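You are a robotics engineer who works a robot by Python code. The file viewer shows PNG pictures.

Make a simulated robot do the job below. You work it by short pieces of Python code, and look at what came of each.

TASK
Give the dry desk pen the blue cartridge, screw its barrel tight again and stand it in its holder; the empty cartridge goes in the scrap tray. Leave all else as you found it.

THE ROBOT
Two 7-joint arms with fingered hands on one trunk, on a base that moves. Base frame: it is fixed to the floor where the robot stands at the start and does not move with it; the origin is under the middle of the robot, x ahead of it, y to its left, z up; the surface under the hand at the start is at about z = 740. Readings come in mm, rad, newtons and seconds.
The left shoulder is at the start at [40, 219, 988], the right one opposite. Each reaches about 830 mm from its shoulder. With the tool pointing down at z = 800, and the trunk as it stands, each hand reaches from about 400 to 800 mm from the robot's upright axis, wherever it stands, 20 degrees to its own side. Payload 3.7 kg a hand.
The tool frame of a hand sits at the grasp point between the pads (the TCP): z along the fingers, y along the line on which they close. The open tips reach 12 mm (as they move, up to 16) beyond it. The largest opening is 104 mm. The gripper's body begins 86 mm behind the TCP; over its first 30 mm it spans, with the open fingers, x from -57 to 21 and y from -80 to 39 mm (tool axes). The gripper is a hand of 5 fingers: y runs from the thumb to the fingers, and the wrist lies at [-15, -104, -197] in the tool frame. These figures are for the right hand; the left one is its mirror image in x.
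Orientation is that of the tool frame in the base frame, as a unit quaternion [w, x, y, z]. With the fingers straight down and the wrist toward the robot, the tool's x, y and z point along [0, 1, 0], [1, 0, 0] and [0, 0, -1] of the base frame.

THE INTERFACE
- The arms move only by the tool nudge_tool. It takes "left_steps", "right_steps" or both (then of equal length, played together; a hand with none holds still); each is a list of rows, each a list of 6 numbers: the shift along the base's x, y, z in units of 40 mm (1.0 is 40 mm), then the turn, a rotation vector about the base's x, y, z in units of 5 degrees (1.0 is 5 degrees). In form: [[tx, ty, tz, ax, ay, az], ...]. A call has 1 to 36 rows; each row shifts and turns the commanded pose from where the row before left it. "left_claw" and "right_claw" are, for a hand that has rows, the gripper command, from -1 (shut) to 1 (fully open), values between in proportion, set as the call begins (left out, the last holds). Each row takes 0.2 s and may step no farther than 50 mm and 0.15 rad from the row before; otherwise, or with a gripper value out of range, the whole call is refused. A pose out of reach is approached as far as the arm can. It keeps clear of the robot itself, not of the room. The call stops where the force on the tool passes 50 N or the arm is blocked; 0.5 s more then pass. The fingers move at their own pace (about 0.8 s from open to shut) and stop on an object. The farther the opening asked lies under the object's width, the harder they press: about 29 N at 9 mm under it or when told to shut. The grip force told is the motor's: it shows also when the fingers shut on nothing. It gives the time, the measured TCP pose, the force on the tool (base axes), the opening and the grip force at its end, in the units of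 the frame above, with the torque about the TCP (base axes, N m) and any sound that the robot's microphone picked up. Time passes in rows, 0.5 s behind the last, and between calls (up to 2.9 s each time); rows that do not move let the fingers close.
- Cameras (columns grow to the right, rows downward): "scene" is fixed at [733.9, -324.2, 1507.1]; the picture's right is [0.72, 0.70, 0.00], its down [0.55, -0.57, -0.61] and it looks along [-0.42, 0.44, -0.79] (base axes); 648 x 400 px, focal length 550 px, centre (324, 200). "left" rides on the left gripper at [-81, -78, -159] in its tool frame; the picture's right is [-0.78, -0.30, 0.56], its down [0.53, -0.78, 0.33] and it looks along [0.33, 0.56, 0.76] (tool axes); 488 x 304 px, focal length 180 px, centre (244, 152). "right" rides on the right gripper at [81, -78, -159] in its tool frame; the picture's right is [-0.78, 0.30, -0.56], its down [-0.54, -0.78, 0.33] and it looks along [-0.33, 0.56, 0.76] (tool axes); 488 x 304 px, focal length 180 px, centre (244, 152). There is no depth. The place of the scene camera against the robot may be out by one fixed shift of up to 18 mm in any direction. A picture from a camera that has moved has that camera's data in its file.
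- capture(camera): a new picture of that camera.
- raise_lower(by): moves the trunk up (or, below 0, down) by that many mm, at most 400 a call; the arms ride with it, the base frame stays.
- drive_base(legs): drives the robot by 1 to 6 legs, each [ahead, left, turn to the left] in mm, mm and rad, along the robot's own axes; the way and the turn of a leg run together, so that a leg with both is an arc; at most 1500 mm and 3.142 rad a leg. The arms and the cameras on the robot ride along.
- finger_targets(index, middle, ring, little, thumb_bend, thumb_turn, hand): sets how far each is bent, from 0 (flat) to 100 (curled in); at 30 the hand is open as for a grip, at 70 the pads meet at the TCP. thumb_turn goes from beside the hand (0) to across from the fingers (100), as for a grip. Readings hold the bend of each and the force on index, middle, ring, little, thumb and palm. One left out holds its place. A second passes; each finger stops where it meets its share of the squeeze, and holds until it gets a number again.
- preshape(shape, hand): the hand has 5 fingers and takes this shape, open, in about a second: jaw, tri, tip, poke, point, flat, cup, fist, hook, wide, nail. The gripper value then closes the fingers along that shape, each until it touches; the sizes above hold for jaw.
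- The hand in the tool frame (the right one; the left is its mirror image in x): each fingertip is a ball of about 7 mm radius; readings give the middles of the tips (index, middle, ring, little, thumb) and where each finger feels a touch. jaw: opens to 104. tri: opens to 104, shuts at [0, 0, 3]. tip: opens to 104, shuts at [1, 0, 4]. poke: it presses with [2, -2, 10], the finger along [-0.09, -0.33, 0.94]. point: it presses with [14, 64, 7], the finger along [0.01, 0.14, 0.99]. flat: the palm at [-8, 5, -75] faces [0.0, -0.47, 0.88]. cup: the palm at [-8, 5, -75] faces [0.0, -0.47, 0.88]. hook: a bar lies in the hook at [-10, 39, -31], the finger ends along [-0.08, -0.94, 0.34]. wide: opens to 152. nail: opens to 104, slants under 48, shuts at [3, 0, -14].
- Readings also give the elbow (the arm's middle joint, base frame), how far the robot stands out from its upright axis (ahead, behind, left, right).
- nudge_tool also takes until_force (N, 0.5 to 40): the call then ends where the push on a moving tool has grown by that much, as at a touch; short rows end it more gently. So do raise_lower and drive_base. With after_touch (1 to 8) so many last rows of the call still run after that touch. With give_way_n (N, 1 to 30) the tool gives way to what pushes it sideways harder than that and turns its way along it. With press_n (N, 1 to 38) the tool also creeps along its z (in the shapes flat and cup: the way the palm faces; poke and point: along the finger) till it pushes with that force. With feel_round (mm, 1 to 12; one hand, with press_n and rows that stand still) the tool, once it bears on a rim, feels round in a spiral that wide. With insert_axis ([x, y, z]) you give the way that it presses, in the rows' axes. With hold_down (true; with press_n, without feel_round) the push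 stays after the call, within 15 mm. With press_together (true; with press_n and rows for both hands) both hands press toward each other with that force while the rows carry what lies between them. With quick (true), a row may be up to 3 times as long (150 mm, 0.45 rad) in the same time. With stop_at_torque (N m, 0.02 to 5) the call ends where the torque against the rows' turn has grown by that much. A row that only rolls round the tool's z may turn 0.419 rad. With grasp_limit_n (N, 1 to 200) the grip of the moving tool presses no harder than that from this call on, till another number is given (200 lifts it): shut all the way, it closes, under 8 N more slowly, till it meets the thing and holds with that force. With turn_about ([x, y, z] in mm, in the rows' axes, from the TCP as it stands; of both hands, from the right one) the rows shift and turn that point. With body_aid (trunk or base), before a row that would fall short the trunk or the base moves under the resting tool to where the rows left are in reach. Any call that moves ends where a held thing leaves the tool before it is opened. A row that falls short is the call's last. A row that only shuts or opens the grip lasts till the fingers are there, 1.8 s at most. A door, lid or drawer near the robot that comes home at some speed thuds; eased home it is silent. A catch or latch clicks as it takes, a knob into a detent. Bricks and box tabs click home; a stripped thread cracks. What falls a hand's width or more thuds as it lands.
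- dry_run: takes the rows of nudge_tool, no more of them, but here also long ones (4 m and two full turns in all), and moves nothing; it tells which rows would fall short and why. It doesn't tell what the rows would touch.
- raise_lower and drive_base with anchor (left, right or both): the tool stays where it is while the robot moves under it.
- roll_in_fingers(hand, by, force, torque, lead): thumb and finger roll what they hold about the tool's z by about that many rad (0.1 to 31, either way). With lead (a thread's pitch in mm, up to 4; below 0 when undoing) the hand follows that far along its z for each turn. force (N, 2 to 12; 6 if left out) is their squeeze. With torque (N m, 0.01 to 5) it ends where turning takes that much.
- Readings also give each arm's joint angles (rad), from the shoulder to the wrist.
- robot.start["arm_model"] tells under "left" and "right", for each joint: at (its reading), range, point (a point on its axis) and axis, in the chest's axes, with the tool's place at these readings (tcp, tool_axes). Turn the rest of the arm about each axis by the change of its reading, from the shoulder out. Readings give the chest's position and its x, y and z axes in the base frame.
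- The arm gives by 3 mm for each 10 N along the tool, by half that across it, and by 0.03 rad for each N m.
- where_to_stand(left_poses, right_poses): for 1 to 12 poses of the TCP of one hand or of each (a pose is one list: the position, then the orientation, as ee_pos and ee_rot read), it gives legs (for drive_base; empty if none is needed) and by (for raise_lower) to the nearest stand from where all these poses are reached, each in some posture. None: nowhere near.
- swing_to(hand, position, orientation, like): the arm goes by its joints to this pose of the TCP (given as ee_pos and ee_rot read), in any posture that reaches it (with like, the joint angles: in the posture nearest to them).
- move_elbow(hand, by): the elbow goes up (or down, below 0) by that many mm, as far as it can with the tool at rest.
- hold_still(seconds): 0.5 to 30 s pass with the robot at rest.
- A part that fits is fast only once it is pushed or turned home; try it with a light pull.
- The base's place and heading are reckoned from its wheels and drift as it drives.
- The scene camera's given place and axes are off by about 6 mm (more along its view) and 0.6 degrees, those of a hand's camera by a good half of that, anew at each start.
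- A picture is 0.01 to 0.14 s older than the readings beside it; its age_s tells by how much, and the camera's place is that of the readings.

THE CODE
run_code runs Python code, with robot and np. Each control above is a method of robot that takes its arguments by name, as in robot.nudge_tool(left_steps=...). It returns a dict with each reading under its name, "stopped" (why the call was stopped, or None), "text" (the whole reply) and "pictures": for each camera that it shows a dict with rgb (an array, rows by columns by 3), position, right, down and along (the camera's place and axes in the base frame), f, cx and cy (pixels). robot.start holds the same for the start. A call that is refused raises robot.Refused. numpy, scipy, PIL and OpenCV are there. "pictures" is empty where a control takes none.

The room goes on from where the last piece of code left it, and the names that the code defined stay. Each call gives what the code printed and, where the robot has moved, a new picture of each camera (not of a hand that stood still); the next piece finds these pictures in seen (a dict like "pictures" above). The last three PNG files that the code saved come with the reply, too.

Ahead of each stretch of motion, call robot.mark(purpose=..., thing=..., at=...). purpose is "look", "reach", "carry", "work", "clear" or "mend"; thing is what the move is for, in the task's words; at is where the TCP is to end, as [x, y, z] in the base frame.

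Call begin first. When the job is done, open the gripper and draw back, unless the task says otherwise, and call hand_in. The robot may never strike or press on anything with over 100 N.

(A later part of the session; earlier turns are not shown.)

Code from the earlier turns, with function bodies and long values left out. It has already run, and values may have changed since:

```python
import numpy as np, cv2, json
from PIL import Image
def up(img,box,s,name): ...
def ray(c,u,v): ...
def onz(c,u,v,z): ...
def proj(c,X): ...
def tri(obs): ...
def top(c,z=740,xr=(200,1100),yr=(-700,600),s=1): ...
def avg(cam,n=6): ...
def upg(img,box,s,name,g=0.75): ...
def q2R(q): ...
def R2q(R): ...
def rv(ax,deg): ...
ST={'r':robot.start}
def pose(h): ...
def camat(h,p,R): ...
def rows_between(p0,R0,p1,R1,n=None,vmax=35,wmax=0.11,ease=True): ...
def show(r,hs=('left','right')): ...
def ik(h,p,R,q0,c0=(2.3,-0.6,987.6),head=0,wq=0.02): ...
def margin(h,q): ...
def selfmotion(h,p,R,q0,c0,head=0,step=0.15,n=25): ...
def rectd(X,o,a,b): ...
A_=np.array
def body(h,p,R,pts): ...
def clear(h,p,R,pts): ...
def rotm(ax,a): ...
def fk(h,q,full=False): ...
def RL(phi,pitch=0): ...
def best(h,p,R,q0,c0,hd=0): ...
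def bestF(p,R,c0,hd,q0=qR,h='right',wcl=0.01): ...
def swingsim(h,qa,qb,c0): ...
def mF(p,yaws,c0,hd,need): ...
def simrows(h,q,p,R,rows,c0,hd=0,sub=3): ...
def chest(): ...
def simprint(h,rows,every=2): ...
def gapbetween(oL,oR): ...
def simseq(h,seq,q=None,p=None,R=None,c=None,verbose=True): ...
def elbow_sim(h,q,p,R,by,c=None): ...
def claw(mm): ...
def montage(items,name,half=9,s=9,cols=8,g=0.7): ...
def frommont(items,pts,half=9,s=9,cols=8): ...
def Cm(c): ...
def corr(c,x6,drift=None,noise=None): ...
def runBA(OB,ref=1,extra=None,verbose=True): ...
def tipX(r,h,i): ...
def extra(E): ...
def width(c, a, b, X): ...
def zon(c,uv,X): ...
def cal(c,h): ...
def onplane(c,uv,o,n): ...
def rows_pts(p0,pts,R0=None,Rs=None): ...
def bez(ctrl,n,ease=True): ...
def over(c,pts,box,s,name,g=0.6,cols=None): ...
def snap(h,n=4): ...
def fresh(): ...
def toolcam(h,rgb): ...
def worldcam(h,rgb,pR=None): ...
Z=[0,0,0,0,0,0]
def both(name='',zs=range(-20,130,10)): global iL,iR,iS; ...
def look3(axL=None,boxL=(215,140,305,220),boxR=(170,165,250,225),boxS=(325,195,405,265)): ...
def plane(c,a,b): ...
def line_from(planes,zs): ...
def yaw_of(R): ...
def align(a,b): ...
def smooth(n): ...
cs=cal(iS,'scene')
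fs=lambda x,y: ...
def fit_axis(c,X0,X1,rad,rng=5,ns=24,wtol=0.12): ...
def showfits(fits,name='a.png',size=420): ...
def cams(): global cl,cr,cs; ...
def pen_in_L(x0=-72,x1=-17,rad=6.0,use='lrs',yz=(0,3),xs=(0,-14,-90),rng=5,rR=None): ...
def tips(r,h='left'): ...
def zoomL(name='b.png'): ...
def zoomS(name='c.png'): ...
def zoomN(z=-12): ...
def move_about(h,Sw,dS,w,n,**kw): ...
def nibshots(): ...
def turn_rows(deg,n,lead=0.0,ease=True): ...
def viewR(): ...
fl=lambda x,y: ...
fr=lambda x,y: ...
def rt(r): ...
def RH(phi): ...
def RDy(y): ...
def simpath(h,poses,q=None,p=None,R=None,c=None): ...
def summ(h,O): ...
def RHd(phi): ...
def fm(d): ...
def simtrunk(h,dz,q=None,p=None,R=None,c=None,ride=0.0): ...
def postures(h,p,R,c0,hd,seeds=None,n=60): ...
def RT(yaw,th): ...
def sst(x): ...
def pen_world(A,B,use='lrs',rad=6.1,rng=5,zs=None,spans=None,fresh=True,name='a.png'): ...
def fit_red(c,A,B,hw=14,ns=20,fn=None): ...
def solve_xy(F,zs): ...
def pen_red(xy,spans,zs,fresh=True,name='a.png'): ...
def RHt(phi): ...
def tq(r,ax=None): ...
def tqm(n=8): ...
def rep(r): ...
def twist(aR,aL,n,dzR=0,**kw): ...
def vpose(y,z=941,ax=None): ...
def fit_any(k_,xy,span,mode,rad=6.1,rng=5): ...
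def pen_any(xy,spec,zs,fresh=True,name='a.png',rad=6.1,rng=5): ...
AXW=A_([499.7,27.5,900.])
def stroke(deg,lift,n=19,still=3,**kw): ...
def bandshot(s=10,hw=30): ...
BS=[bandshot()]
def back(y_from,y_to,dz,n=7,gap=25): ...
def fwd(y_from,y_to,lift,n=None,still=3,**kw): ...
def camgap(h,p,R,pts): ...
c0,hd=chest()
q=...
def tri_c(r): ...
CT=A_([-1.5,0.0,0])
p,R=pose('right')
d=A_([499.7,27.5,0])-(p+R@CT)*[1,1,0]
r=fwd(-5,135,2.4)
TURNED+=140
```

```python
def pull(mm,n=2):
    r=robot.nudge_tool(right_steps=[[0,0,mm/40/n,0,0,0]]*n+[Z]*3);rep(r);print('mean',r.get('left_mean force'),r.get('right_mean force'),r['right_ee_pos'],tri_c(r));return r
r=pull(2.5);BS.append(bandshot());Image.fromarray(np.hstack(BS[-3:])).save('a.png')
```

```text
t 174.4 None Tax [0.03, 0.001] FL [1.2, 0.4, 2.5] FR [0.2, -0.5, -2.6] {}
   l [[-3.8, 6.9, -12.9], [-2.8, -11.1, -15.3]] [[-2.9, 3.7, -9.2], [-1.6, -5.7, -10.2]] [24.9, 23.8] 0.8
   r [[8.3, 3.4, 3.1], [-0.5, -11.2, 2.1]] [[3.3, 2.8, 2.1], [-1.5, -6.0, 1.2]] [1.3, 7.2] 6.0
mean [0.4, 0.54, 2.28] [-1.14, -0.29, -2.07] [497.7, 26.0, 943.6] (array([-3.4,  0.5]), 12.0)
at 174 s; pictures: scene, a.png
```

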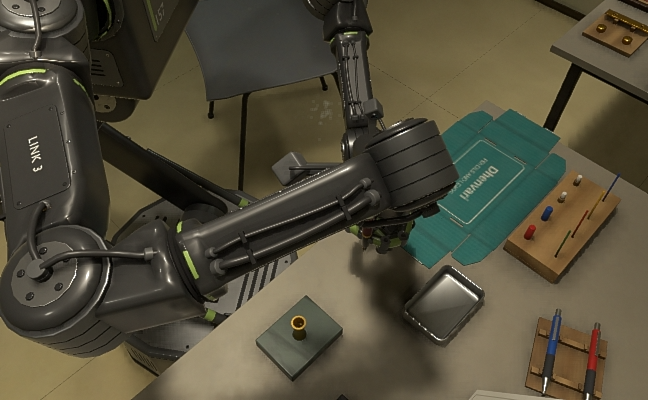

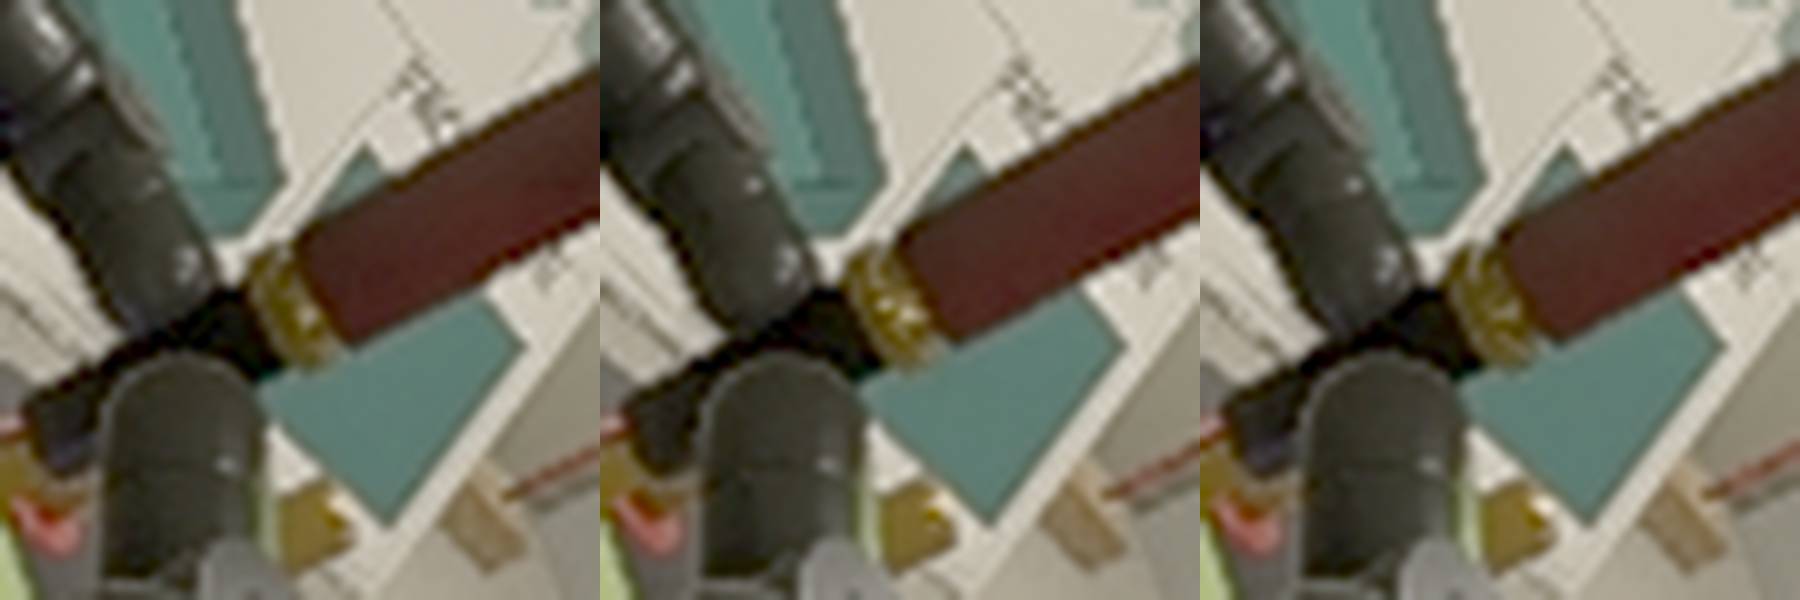

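```python
def cyc(lift=4.8):
    global TURNED
    r=back(135,-5,-4.4,n=7)
    r=fwd(-5,135,lift);TURNED+=140;fz=(r['left_mean force'][2]-r['right_mean force'][2])/2;print('>>> turned',TURNED,'pull',round(fz,2),tri_c(r));BS.append(bandshot());return r,fz
for k in range(2):
    r,fz=cyc()
    if fz<1.0 or r['stopped']: break
Image.fromarray(np.hstack(BS[-3:])).save('a.png')
```

```text
back: t 177.8 None centre [500.1  28.6 941.7] yaw -4 q [1.433, 1.007, -1.304, 2.272, 0.974, -1.936, 1.785]
t 183.1 None Tax [-0.0, 0.011] FL [0.3, -0.6, 3.3] FR [-0.7, -1.0, -4.7] {}
   l [[-4.0, 7.5, -13.9], [-3.3, -10.7, -15.2]] [[-4.2, 2.6, -10.3], [-1.6, -5.8, -10.0]] [25.0, 24.5] 1.1
   r [[8.5, 5.6, 2.6], [0.1, -11.6, 2.8]] [[4.3, 3.0, 4.0], [-1.5, -5.9, 2.3]] [2.8, 9.2] 4.0
R tips [[8.5, 5.6, 2.6], [-8.2, 9.3, 3.9], [0.1, -11.6, 2.8]] touch [[4.3, 3.0, 4.0], [-6.3, 5.6, 4.4], None, None, [-1.5, -5.9, 2.3]] ff [2.8, 8.4, 0.0, 0.0, 9.2, 0.0] bend [70.0, 67.0, 100.0, 100.0, 68.0, 100.0] Tz L/R 0.0 0.01
mean [0.19, 0.79, 4.17] [-0.38, -0.68, -4.52] centre [499.6  28.3 945.1] yaw 135
>>> turned 687 pull 4.34 (array([-1.5, -0.2]), 11.6)
back: t 186.6 None centre [500.1  27.5 941.8] yaw -4 q [1.403, 1.012, -1.292, 2.281, 0.948, -1.929, 1.787]
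t 192.0 None Tax [-0.005, 0.01] FL [0.6, -0.1, 4.3] FR [-0.3, -0.2, -4.4] {}
   l [[-4.0, 7.5, -13.9], [-3.3, -10.7, -15.2]] [[-2.7, 3.9, -10.0], [-1.5, -6.2, -10.2]] [24.3, 24.6] 1.1
   r [[8.6, 5.9, 2.5], [-0.3, -10.9, 3.6]] [[4.0, 2.6, 2.6], [-1.4, -6.4, 3.2]] [2.5, 8.5] 4.2
R tips [[8.6, 5.9, 2.5], [-8.7, 10.0, 5.4], [-0.3, -10.9, 3.6]] touch [[4.0, 2.6, 2.6], [-5.9, 5.6, 4.5], None, None, [-1.4, -6.4, 3.2]] ff [2.5, 7.1, 0.1, 0.0, 8.5, 0.0] bend [70.0, 67.0, 100.0, 100.0, 67.0, 100.0] Tz L/R -0.01 0.01
mean [-0.68, -0.08, 3.82] [0.1, -0.03, -4.2] centre [498.5  27.5 945.3] yaw 135
>>> turned 827 pull 4.01 (array([-1.8,  0.6]), 11.6)
at 192 s; pictures: scene, a.png
```

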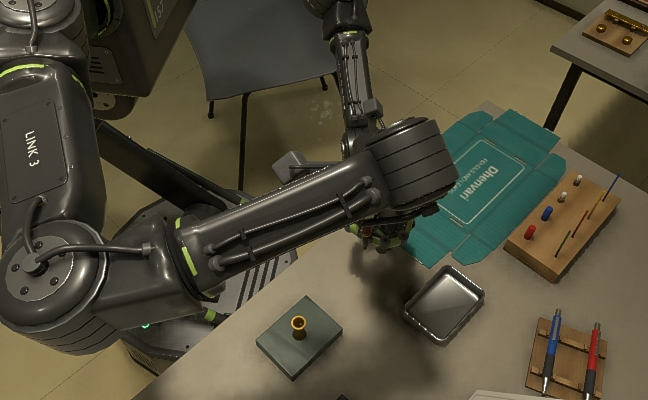

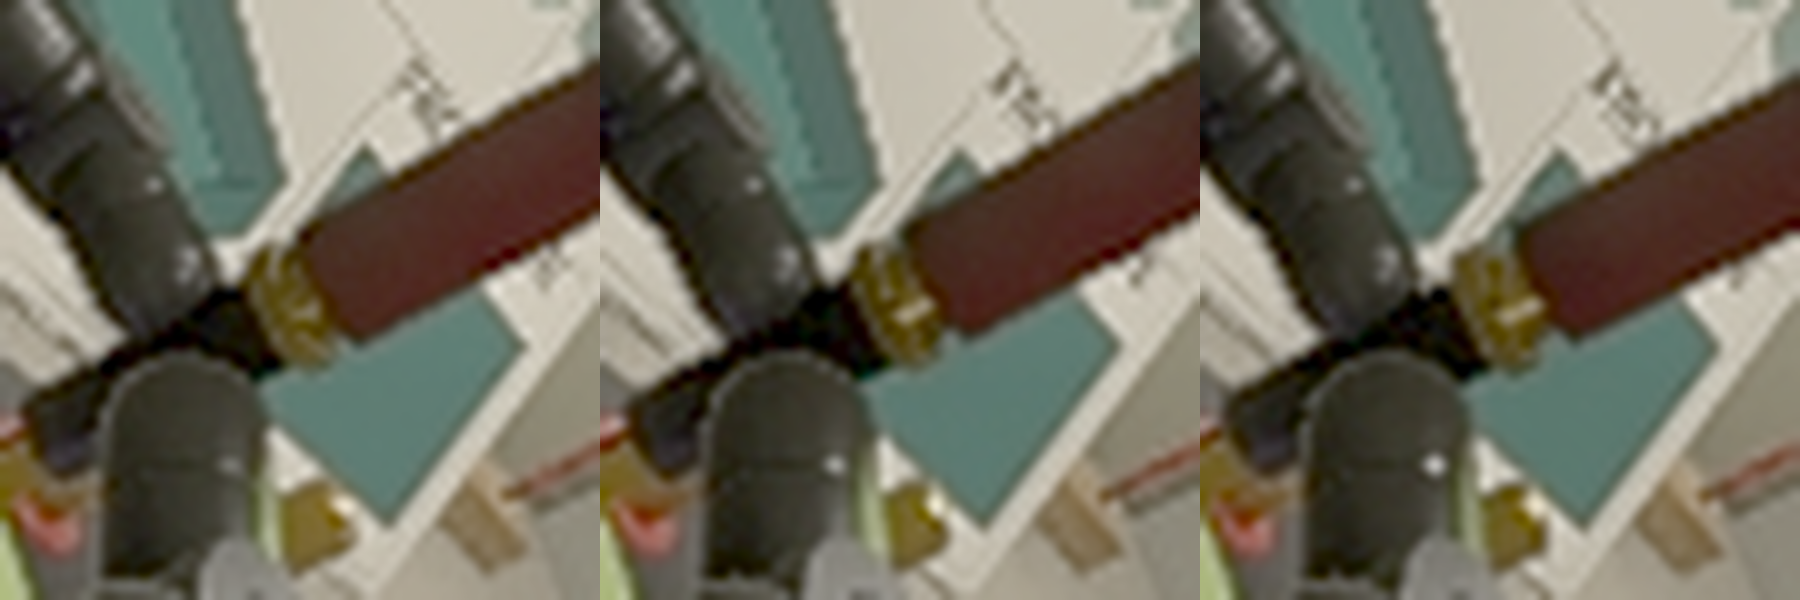

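```python
def cyc(lift=3.5,dz=-3.0):
    global TURNED
    r=back(135,-5,dz,n=7)
    r=fwd(-5,135,lift);TURNED+=140;fz=(r['left_mean force'][2]-r['right_mean force'][2])/2;print('>>> turned',TURNED,'pull',round(fz,2),tri_c(r));BS.append(bandshot());return r,fz
for k in range(2):
    r,fz=cyc(dz=-4.2 if k==0 else -3.0)
    if fz<1.0 or r['stopped']: break
Image.fromarray(np.hstack(BS[-3:])).save('a.png')
```

```text
back: t 195.8 None centre [499.9  27.3 942.9] yaw -5 q [1.422, 1.014, -1.316, 2.279, 0.951, -1.922, 1.798]
t 201.1 None Tax [0.009, 0.009] FL [-0.3, 0.2, 2.1] FR [-0.8, -0.4, -2.6] {}
   l [[-4.0, 7.5, -13.9], [-3.3, -10.7, -15.2]] [[-2.4, 3.5, -10.7], [-0.9, -6.7, -9.9]] [25.1, 24.4] 1.0
   r [[7.8, 6.5, 3.4], [-0.5, -11.7, 2.8]] [[4.3, 2.2, 3.0], [-0.7, -6.6, 2.2]] [2.3, 8.6] 6.4
R tips [[7.8, 6.5, 3.4], [-9.1, 8.7, 3.6], [-0.5, -11.7, 2.8]] touch [[4.3, 2.2, 3.0], [-5.7, 6.2, 4.5], None, None, [-0.7, -6.6, 2.2]] ff [2.3, 7.1, 0.0, 0.0, 8.6, 0.1] bend [70.0, 68.0, 100.0, 100.0, 66.0, 100.0] Tz L/R 0.01 0.01
mean [0.05, -0.04, 2.98] [-0.61, -0.35, -2.9] centre [499.6  27.  944.7] yaw 135
>>> turned 967 pull 2.94 (array([-1.7, -0.2]), 11.6)
back: t 204.0 None centre [499.7  26.7 943.7] yaw -4 q [1.421, 1.014, -1.306, 2.278, 0.96, -1.923, 1.787]
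t 209.2 None Tax [-0.002, 0.006] FL [1.5, 0.9, 2.3] FR [-2.1, 0.1, -2.7] {}
   l [[-4.0, 7.5, -13.9], [-2.9, -10.6, -14.9]] [[-5.1, 2.9, -9.8], [-1.0, -5.1, -9.5]] [25.1, 25.0] 1.1
   r [[7.8, -2.0, 0.4], [1.0, -6.8, 1.8]] [None, [-1.9, -6.7, 3.3]] [0.1, 8.9] 1.2
R tips [[7.8, -2.0, 0.4], [-9.8, 8.3, 5.3], [1.0, -6.8, 1.8]] touch [None, [-8.4, 4.3, 4.9], None, None, [-1.9, -6.7, 3.3]] ff [0.1, 8.3, 0.0, 0.1, 8.9, 0.0] bend [73.0, 69.0, 100.0, 100.0, 69.0, 100.0] Tz L/R -0.02 0.01
mean [1.49, 0.5, 1.52] [-1.77, -0.73, -2.3] centre [498.9  26.6 948.2] yaw 136
>>> turned 1107 pull 1.91 (array([-1. ,  3.2]), 10.2)
at 209 s; pictures: scene, a.png
```

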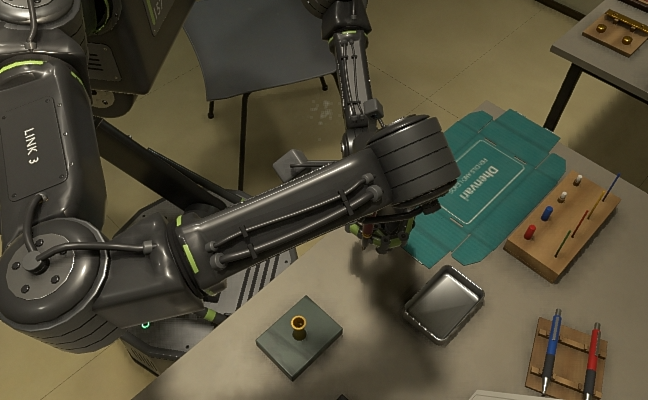

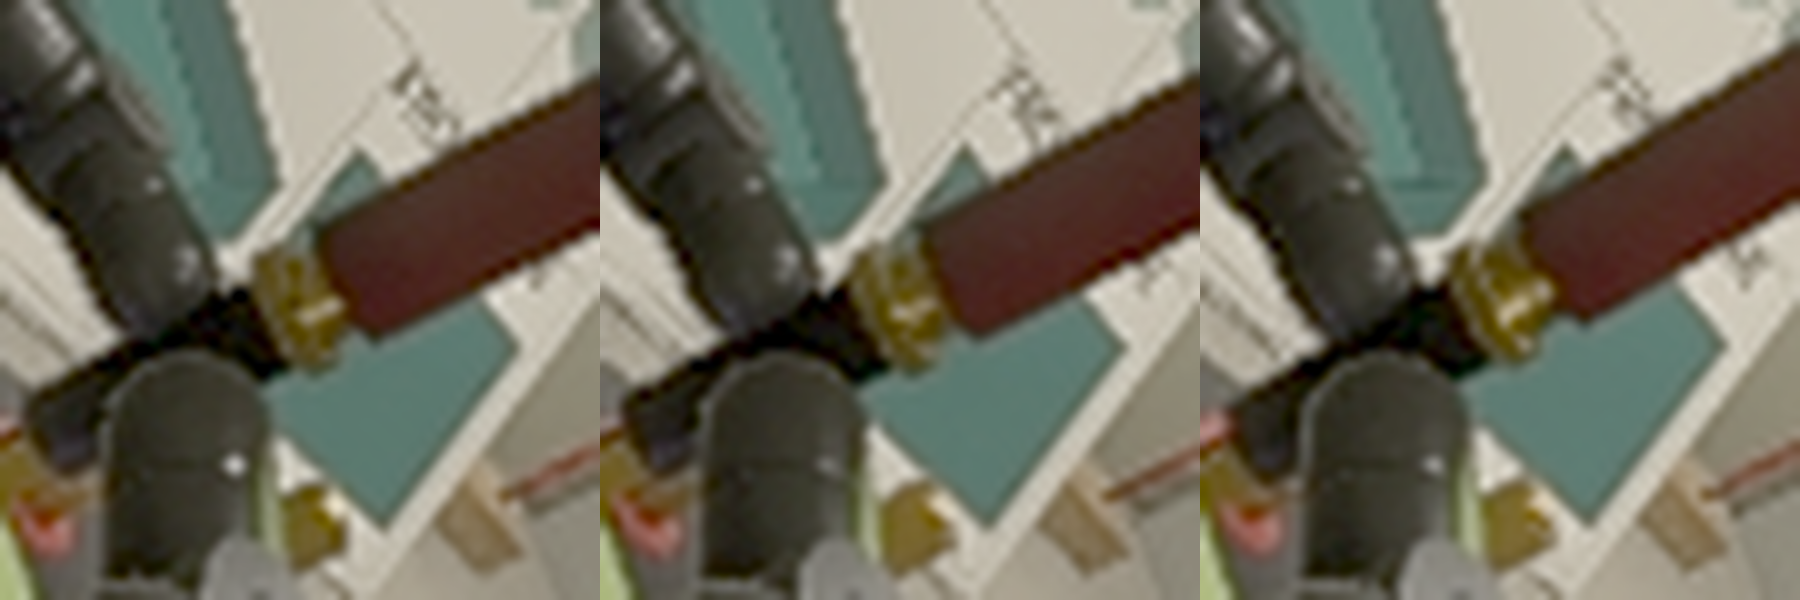

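```python
CT=A_([-1.5,0,0]);r=back(135,-5,-4.5,n=7);rep(r)
out,F=pen_any(AXW[:2],[('l',(935,892),'e'),('r',(965,895),'c')],(870,941,975))
p,R=pose('right')
for o in out: print((R.T@(o-p)).round(1))
BS.append(bandshot());Image.fromarray(np.hstack(BS[-3:])).save('b.png')
```

```text
back: t 212.1 None centre [500.2  27.8 942.6] yaw -4 q [1.419, 1.016, -1.307, 2.279, 0.956, -1.918, 1.789]
t 212.1 None Tax [0.024, -0.002] FL [0.4, 0.2, -0.7] FR [0.7, -0.6, 0.2] {}
   l [[-3.4, 7.2, -13.0], [-2.1, -11.9, -14.9]] [[-2.0, 2.7, -8.9], [-1.4, -6.8, -9.5]] [23.9, 24.4] 1.0
   r [[9.1, 19.4, 4.5], [-0.2, -21.0, 2.6]] None [0.1, 0.1] 26.4
[((-2.2, 0.1), 1.08, [0.79, 0.62, 0.05]), ((-2.0, 1.2), (4.3, 13), [0.82, 0.57, 0.05])]
z 870 [518.6   5.2] res [-0. -0.]
z 941 [514.1   5.4] res [-0. -0.]
z 975 [512.    5.5] res [-0. -0.]
[-22.9  19.9  72.5]
[-22.8  15.5   1.5]
[-22.7  13.4 -32.5]
at 212 s; pictures: scene, right, a.png, b.png
```

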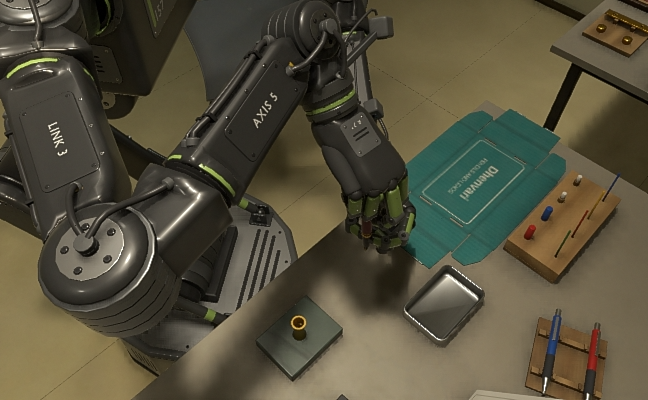

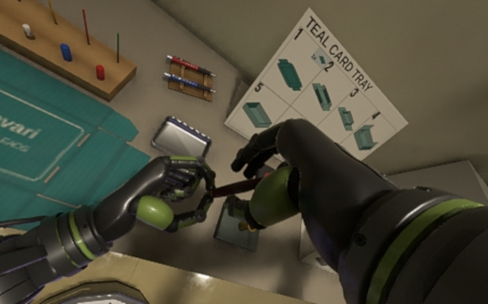

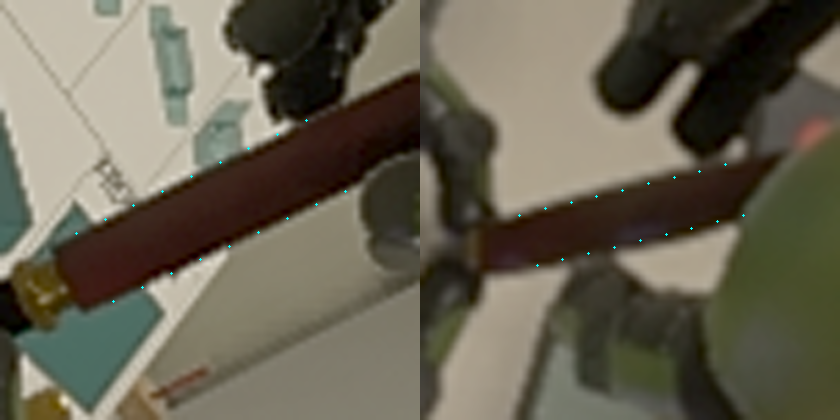

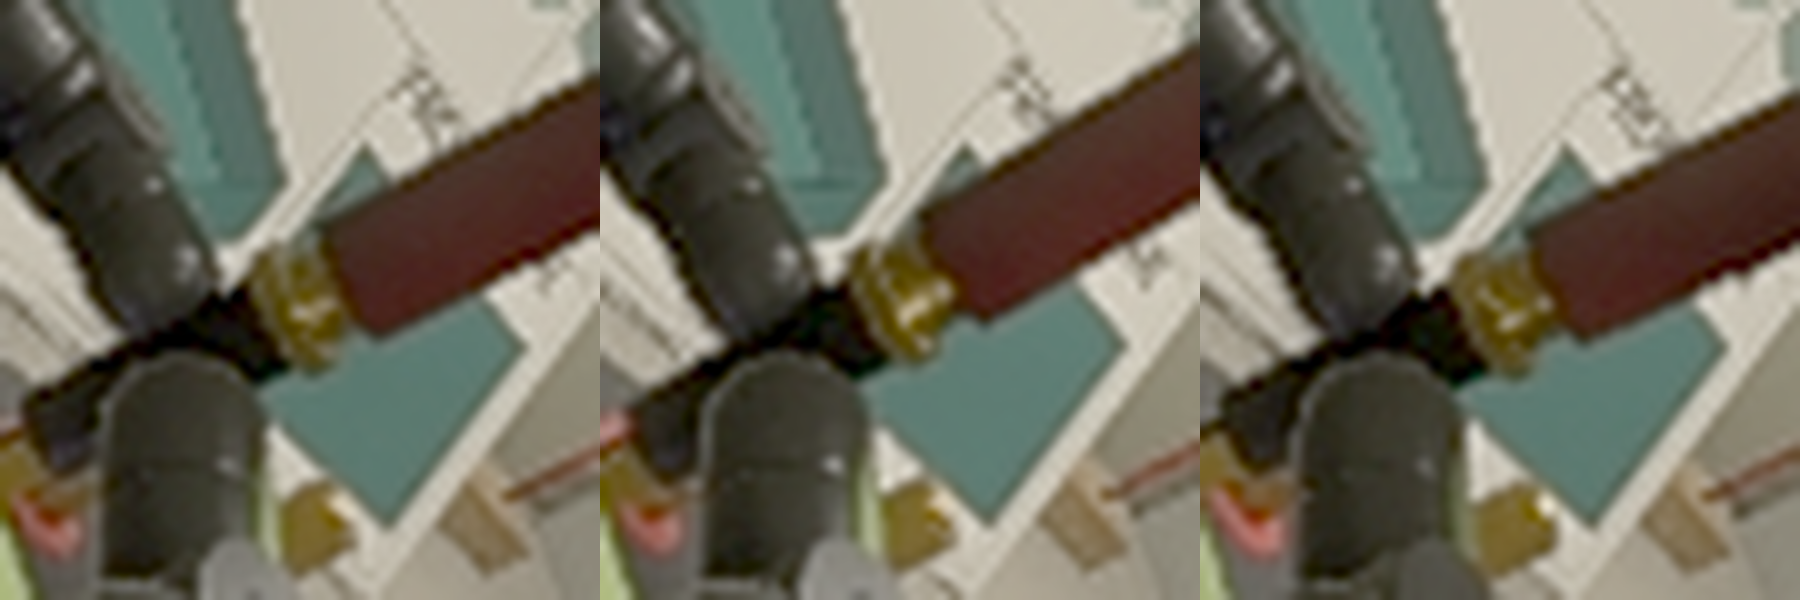

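```python
p,R=pose('right');dc=R@A_([-2.8,-1.2,0]);CT=A_([-0.6,0.0,0])
r=robot.nudge_tool(right_steps=[list(dc/40)+[0,0,0]]);ST['r']=r
r=fwd(-5,135,3.5);TURNED+=140;fz=(r['left_mean force'][2]-r['right_mean force'][2])/2;print('>>> turned',TURNED,'pull',round(fz,2),tri_c(r));BS.append(bandshot());Image.fromarray(np.hstack(BS[-3:])).save('b.png')
```

```text
t 218.3 None Tax [0.032, -0.008] FL [-0.6, -0.8, -0.6] FR [1.0, -0.2, -0.3] {}
   l [[-3.4, 7.2, -13.0], [-2.1, -11.9, -14.9]] [[-1.8, 3.8, -9.0], [-2.1, -6.4, -9.8]] [23.5, 24.3] 0.8
   r [[9.3, 6.3, 4.8], [0.5, -13.0, 3.1]] [[6.3, 4.2, 3.9], [0.8, -7.2, 2.9]] [7.9, 6.2] 5.1
R tips [[9.3, 6.3, 4.8], [-9.2, 7.5, 2.5], [0.5, -13.0, 3.1]] touch [[6.3, 4.2, 3.9], [-4.6, 3.6, 7.6], None, None, [0.8, -7.2, 2.9]] ff [7.9, 7.6, 0.0, 0.1, 6.2, 0.0] bend [69.0, 70.0, 100.0, 100.0, 66.0, 100.0] Tz L/R 0.04 -0.01
mean [-0.27, -0.61, -0.5] [0.08, 0.59, -0.14] centre [499.3  25.6 946.4] yaw 136
>>> turned 1247 pull -0.18 (array([-0.5, -0.9]), 12.1)
at 218 s; pictures: scene, right, b.png
```

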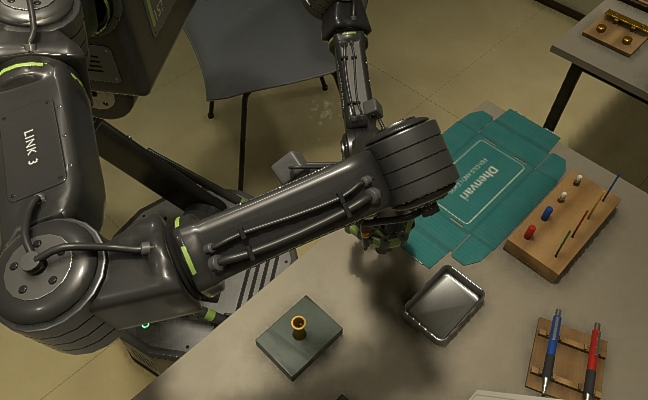

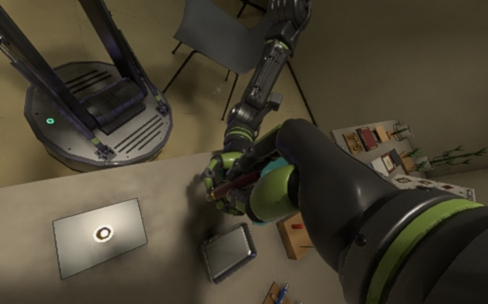

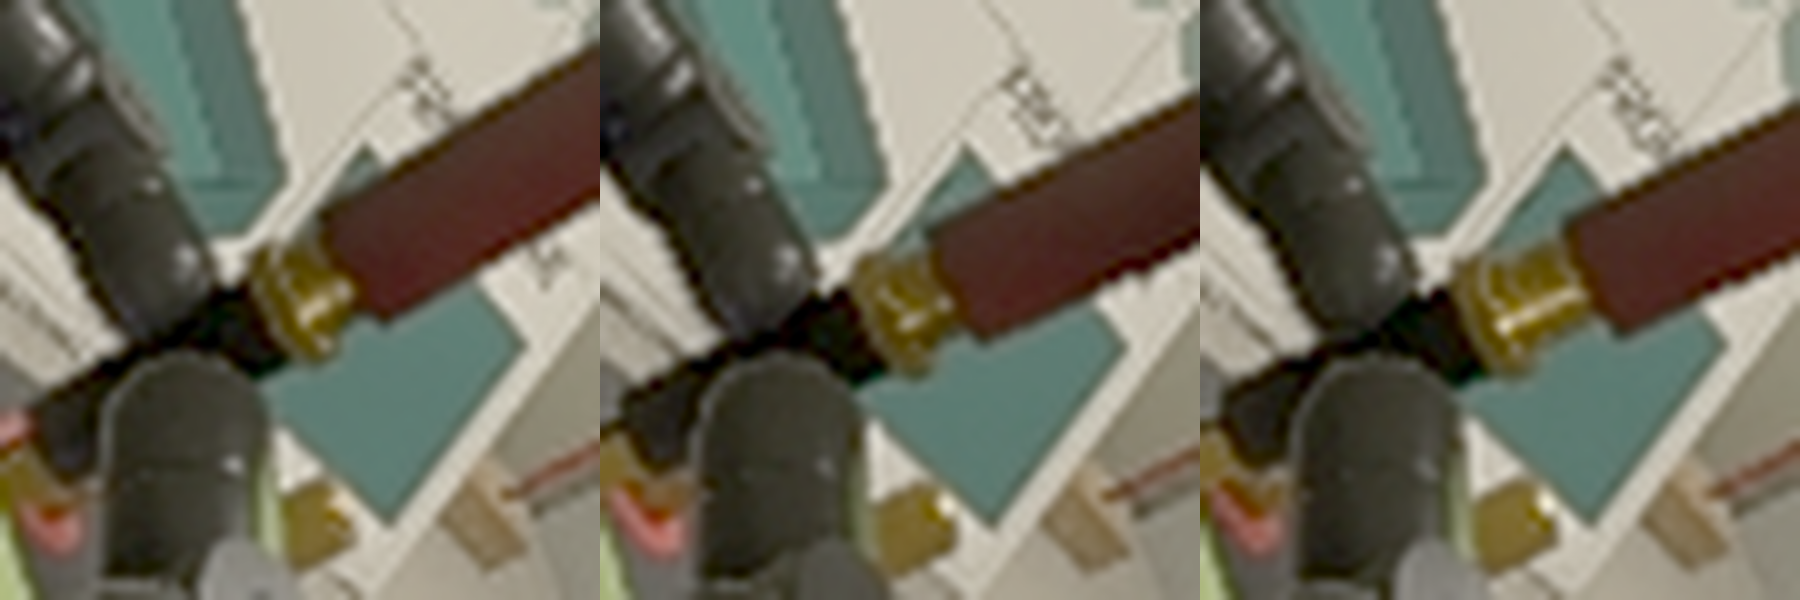

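```python
robot.mark(purpose="carry",thing="barrel of the desk pen",at=[560.,-45.,802.])
p,R=pose('right');C=p+R@CT
n=11;ss=smooth(n);Rs=[rv('z',-35*sst((s-0.2)/0.8))@R for s in ss];pts=[C+[0,0,58*s]-Rk@CT for s,Rk in zip(ss,Rs)]
r=robot.nudge_tool(right_steps=rows_pts(p,pts,R,Rs),until_force=4);rep(r);rt(r);show(r)
cams();upg(iL,(215,95,375,215),7,'a.png',0.6);upg(iS['rgb'],(330,170,420,270),9,'b.png',0.6);upg(iR,(170,140,290,240),9,'c.png',0.6)
```

```text
t 221.3 None Tax [-0.051, -0.02] FL [-0.3, 0.2, -0.5] FR [0.4, 0.2, 0.5] {}
   l [[-3.4, 7.2, -13.0], [-2.1, -11.9, -14.9]] [[-2.0, 2.8, -8.2], [-1.7, -6.1, -10.2]] [23.8, 24.1] 0.8
   r [[9.4, 6.0, 4.3], [-0.1, -11.8, 3.2]] [[4.3, 4.0, 3.7], [-0.1, -6.6, 3.3]] [7.5, 8.9] 3.9
R tips [[9.4, 6.0, 4.3], [-7.8, 7.7, 4.1], [-0.1, -11.8, 3.2]] touch [[4.3, 4.0, 3.7], [-4.3, 3.4, 3.4], None, None, [-0.1, -6.6, 3.3]] ff [7.5, 4.8, 0.1, 0.1, 8.9, 0.0] bend [70.0, 70.0, 100.0, 100.0, 66.0, 100.0] Tz L/R -0.05 -0.02
t 221.3 stopped None
left pos [504.4, 20.4, 868.0] rot [0.602, 0.416, 0.5, -0.464] F [-0.3, 0.2, -0.5] T [-0.03, -0.02, -0.05] gap 0.8 gf 24.9 ff [23.8, 0.0, 0.0, 0.0, 24.1, 0.0]
right pos [498.0, 25.5, 1005.6] rot [-0.001, -0.092, 0.996, 0.002] F [0.4, 0.2, 0.5] T [0.04, 0.0, -0.02] gap 3.9 gf 10.1 ff [7.5, 4.8, 0.1, 0.1, 8.9, 0.0]
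   left_touch [[-2.0, 2.8, -8.2], None, None, None, [-1.7, -6.1, -10.2]]
   right_touch [[4.3, 4.0, 3.7], [-4.3, 3.4, 3.4], None, None, [-0.1, -6.6, 3.3]]
   right joints allow a turn about the tool's z of [3.491, -2.618]
at 221 s; pictures: scene, right, a.png, b.png, c.png
```

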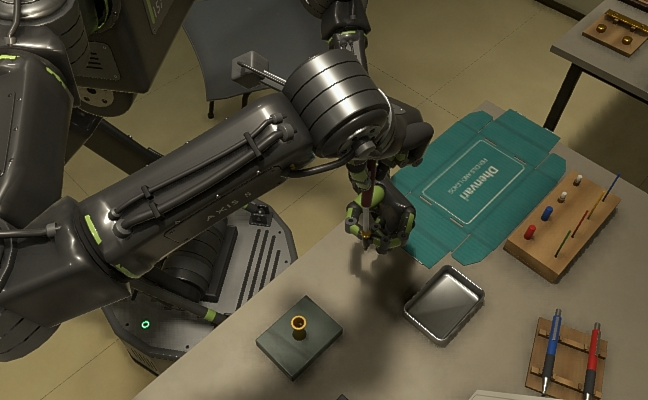

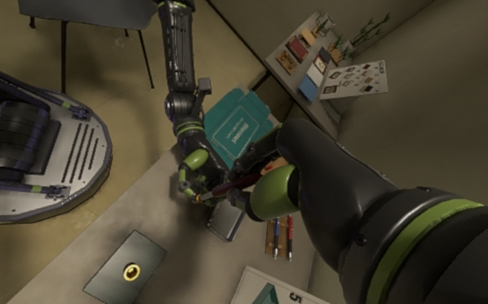

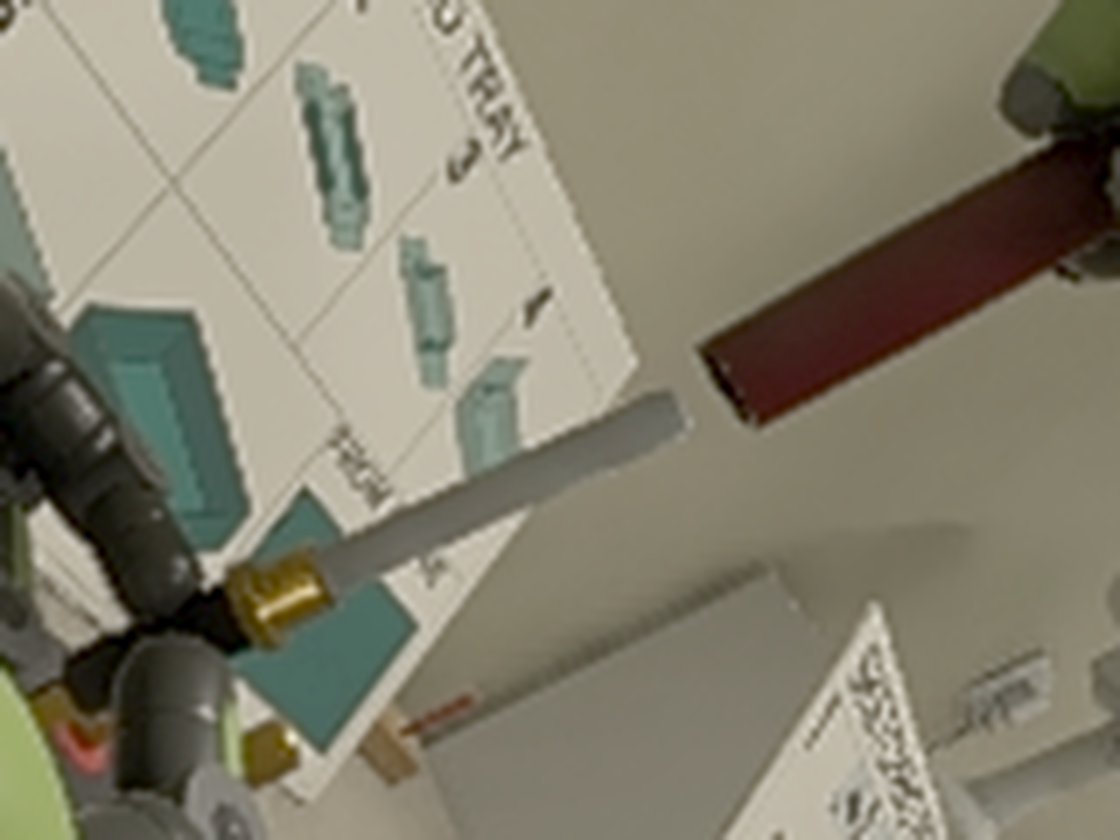

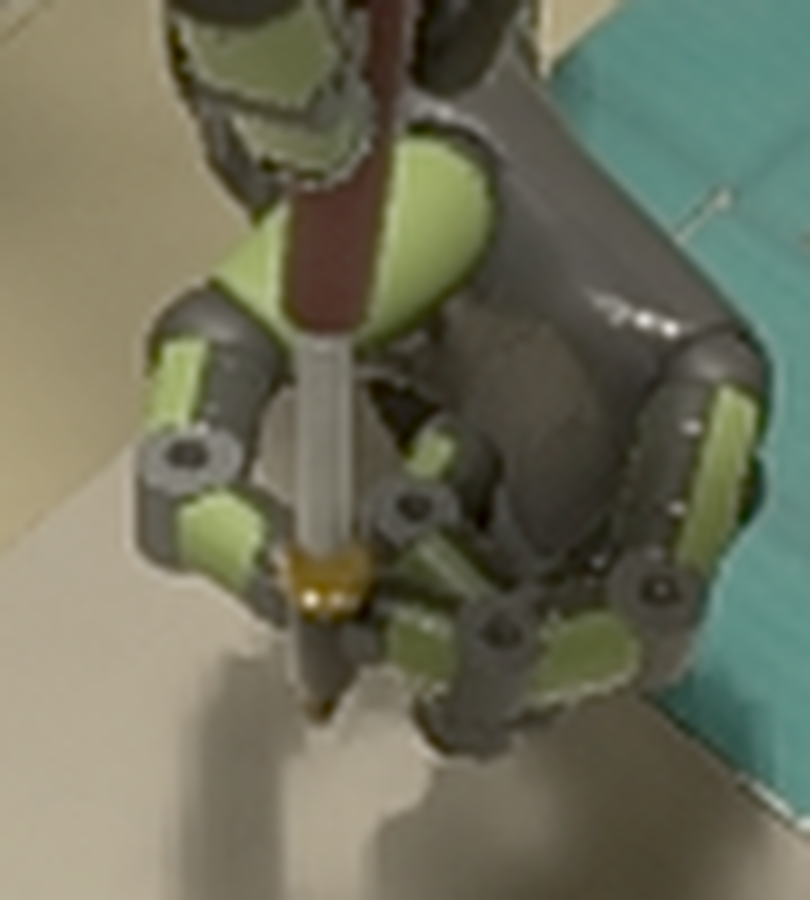

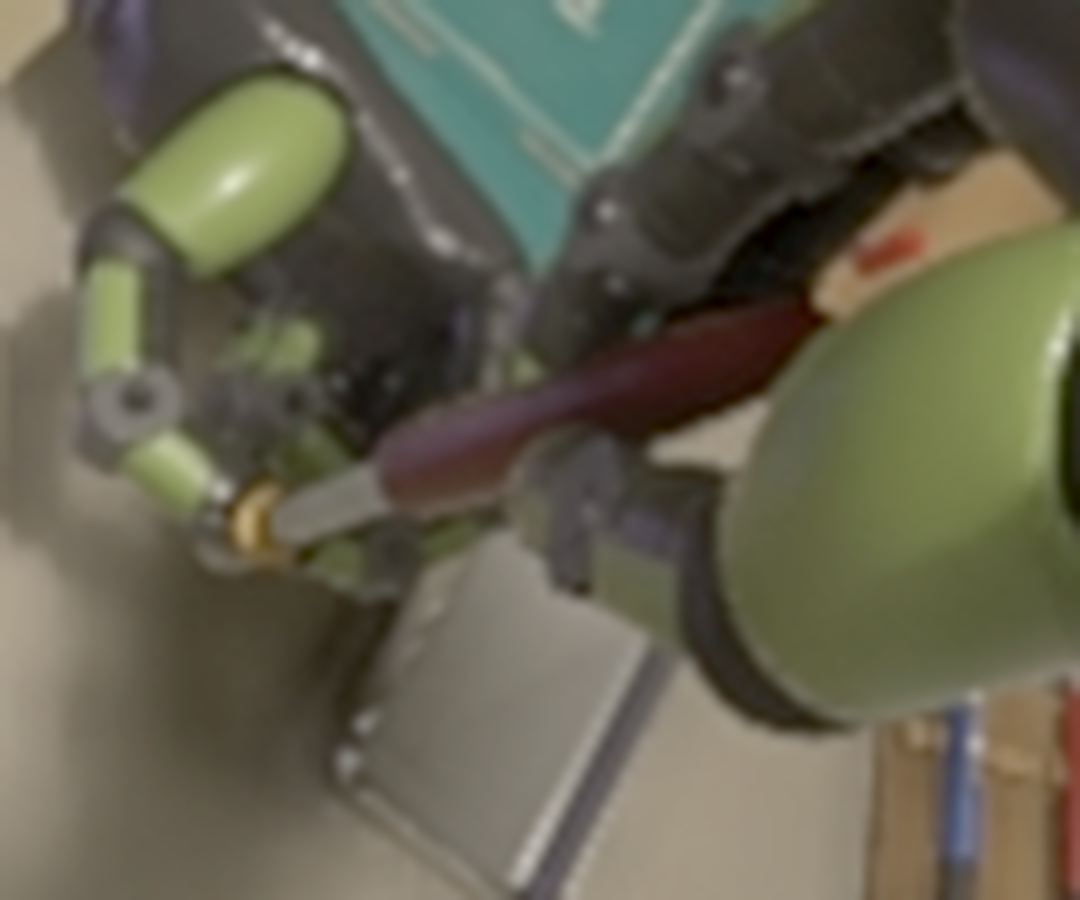

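```python
REF=dict(iL=avg('left',10)['rgb'],pL=pose('left'));iL=REF['iL'];cl=worldcam('left',iL)
print('barrel');outB,FB=pen_any((499,26),[('l',(995,952),'e'),('r',(1025,955),'c'),('s',(975,952),'c')],(948,1005),fresh=False,name='a.png')
pR,RR_=pose('right');pL,RL_=pose('left')
for o in outB: print((RR_.T@(o-pR)).round(1))
solve_xy(FB[:2],(948,1005))
print('cart');outC,FC=pen_any((499,26),[('l',(936,895),'e'),('r',(925,895),'e'),('s',(930,897),'e')],(870,890,940),fresh=False,name='b.png',rad=3.3,rng=6)
for o in outC: print((RL_.T@(o-pL)).round(1))
def axpts(o,zs): return [o[0]+(o[-1]-o[0])*(z-o[0][2])/(o[-1][2]-o[0][2]) for z in zs]
over(cl,axpts(outC,range(860,946,5))+axpts(outB,range(945,965,5)),(225,130,335,200),12,'c.png',0.55)
```

```text
barrel
[((-2.4, -2.6), 1.08, [0.8, 0.61, -0.01]), ((-0.0, -0.1), (2.4, 9), [-0.82, 0.58, -0.0]), ((0.7, 1.1), (4.9, 19), [-0.82, -0.57, 0.02])]
z 948 [498.   24.2] res [ 0.4 -0.   0.4]
z 1005 [498.4  25. ] res [ 0.9 -0.   0.9]
[ 0.2 -1.5 57.6]
[-0.3 -0.6  0.6]
z 948 [497.7  23.9] res [ 0. -0.]
z 1005 [497.9  24.3] res [ 0. -0.]
cart
[((-1.6, 1.0), 1.04, [0.79, 0.61, 0.06]), ((1.1, 0.6), 1.08, [-0.85, 0.53, -0.02]), ((-0.0, -1.5), 1.08, [-0.75, -0.66, -0.06])]
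z 870 [500.4  29. ] res [0.5 0.  0.5]
z 890 [499.4  28.3] res [0.5 0.  0.5]
z 940 [497.1  26.5] res [0.5 0.  0.5]
[-3.5 -1.9 -8.9]
[-23.2  -2.3  -5.3]
[-72.5  -3.1   3.6]
at 221 s; pictures: a.png, b.png, c.png
```

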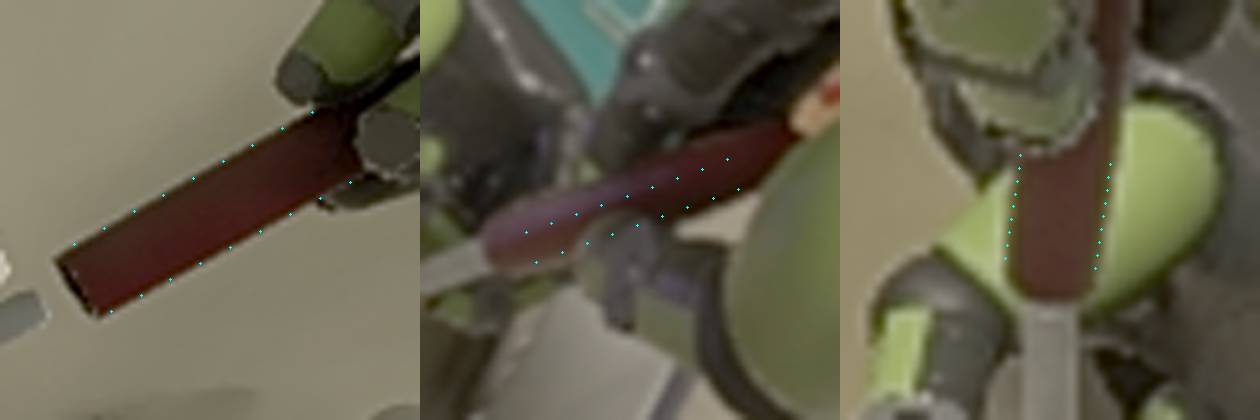

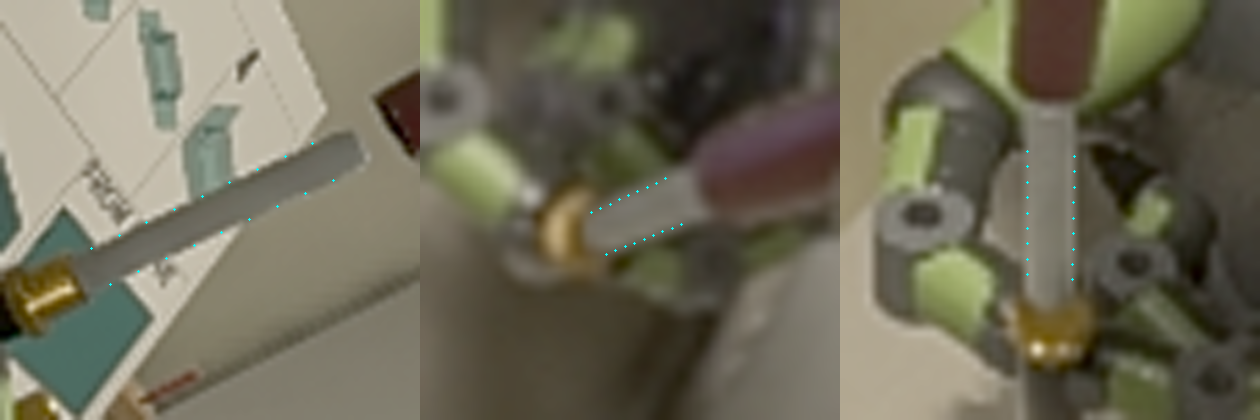

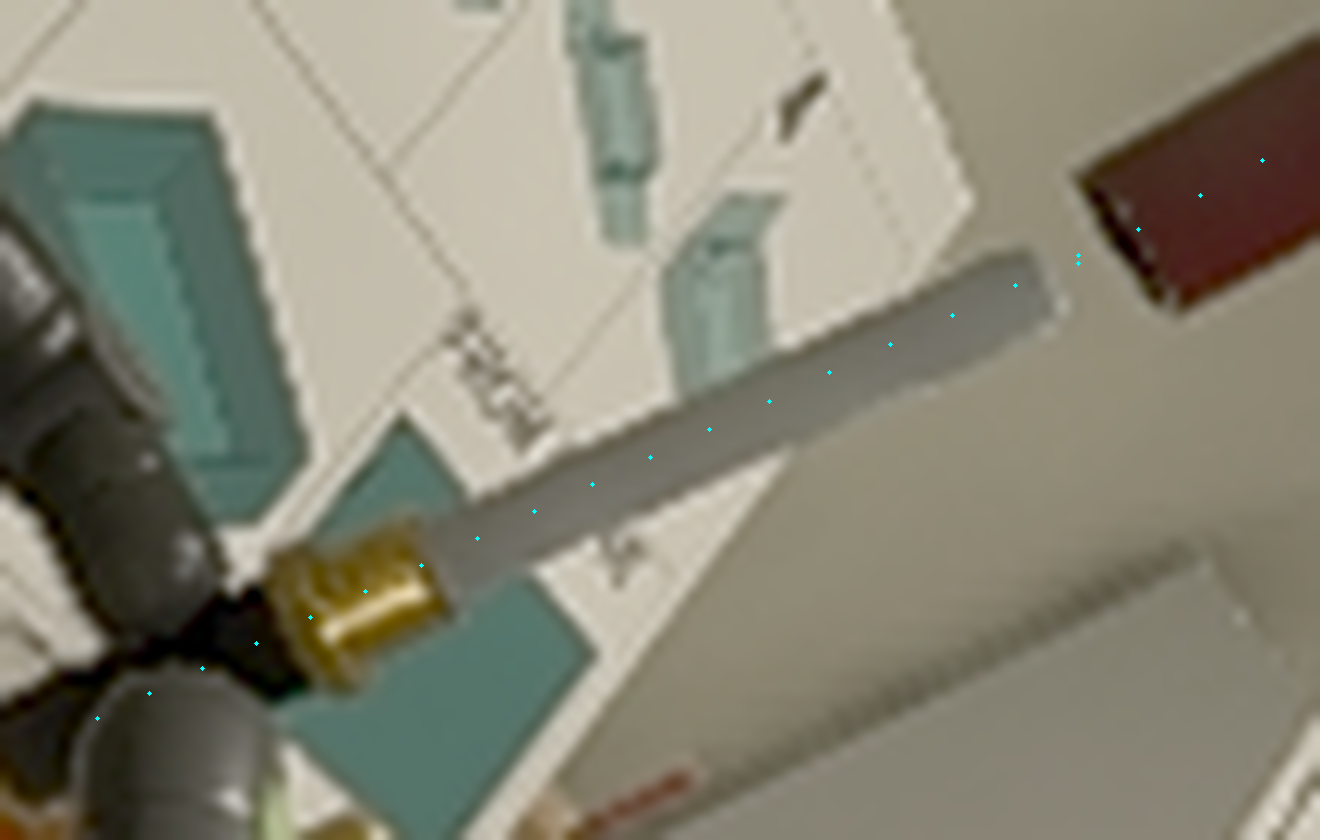

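```python
REF.update(outC=[RL_.T@(o-pL) for o in outC],z_band=878.7,z_thread=891,z_top=942.5)
_=pen_any((498,24.5),[('l',(995,952),'e'),('r',(1035,952),'e')],(948,1005),fresh=False,name='t.png',rng=3)
cand=[(565,-55),(540,-20),(440,-30),(450,-15),(590,-40)]
pts=[A_([x,y,z]) for x,y in cand for z in (744,770,800,839)]
over(cl,pts,(140,130,340,304),6,'a.png',0.6);over(cs,pts,(240,180,480,400),5,'b.png',0.6)
for (x,y) in cand[:1]:
    for yw in (50,70):
        O=simpath('right',[(A_([535,-10,1000.]),RDy(85)),(A_([x,y,900.]),RDy(yw)),(A_([x,y,800.]),RDy(yw))]);print(x,y,yw,fm(summ('right',O)))
        oL=[(None,0,ik('left',pL,RL_,ST['r']['left_joint angles'],*chest())[2],pL,RL_)]*len(O);print(gapbetween(oL,O))
```

```text
[((-0.3, -0.7), 1.08, [0.8, 0.6, -0.01]), ((2.6, 2.8), 1.04, [-0.82, 0.57, 0.01])]
z 948 [495.3  27. ] res [-0.  0.]
z 1005 [496.1  26.8] res [-0.  0.]
565 -55 50 {'m': 0.45, 'e': 0.0, 'cl': 111.0, 'low': 778.0, 'elb': [381.0, -386.0, 1104.0], 'q': [1.07, 1.48, -1.49, 1.97, 1.06, -0.61, 0.47]}
[92, 92, 95, 83, 72, 64, 58, 56, 58, 47, 40, 39]
565 -55 70 {'m': 0.58, 'e': 0.0, 'cl': 96.0, 'low': 778.0, 'elb': [384.0, -382.0, 1102.0], 'q': [1.07, 1.46, -1.46, 1.84, 1.62, -0.59, -0.34]}
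[92, 92, 95, 77, 64, 57, 52, 35, 26, 29]
at 221 s; pictures: t.png, a.png, b.png
```

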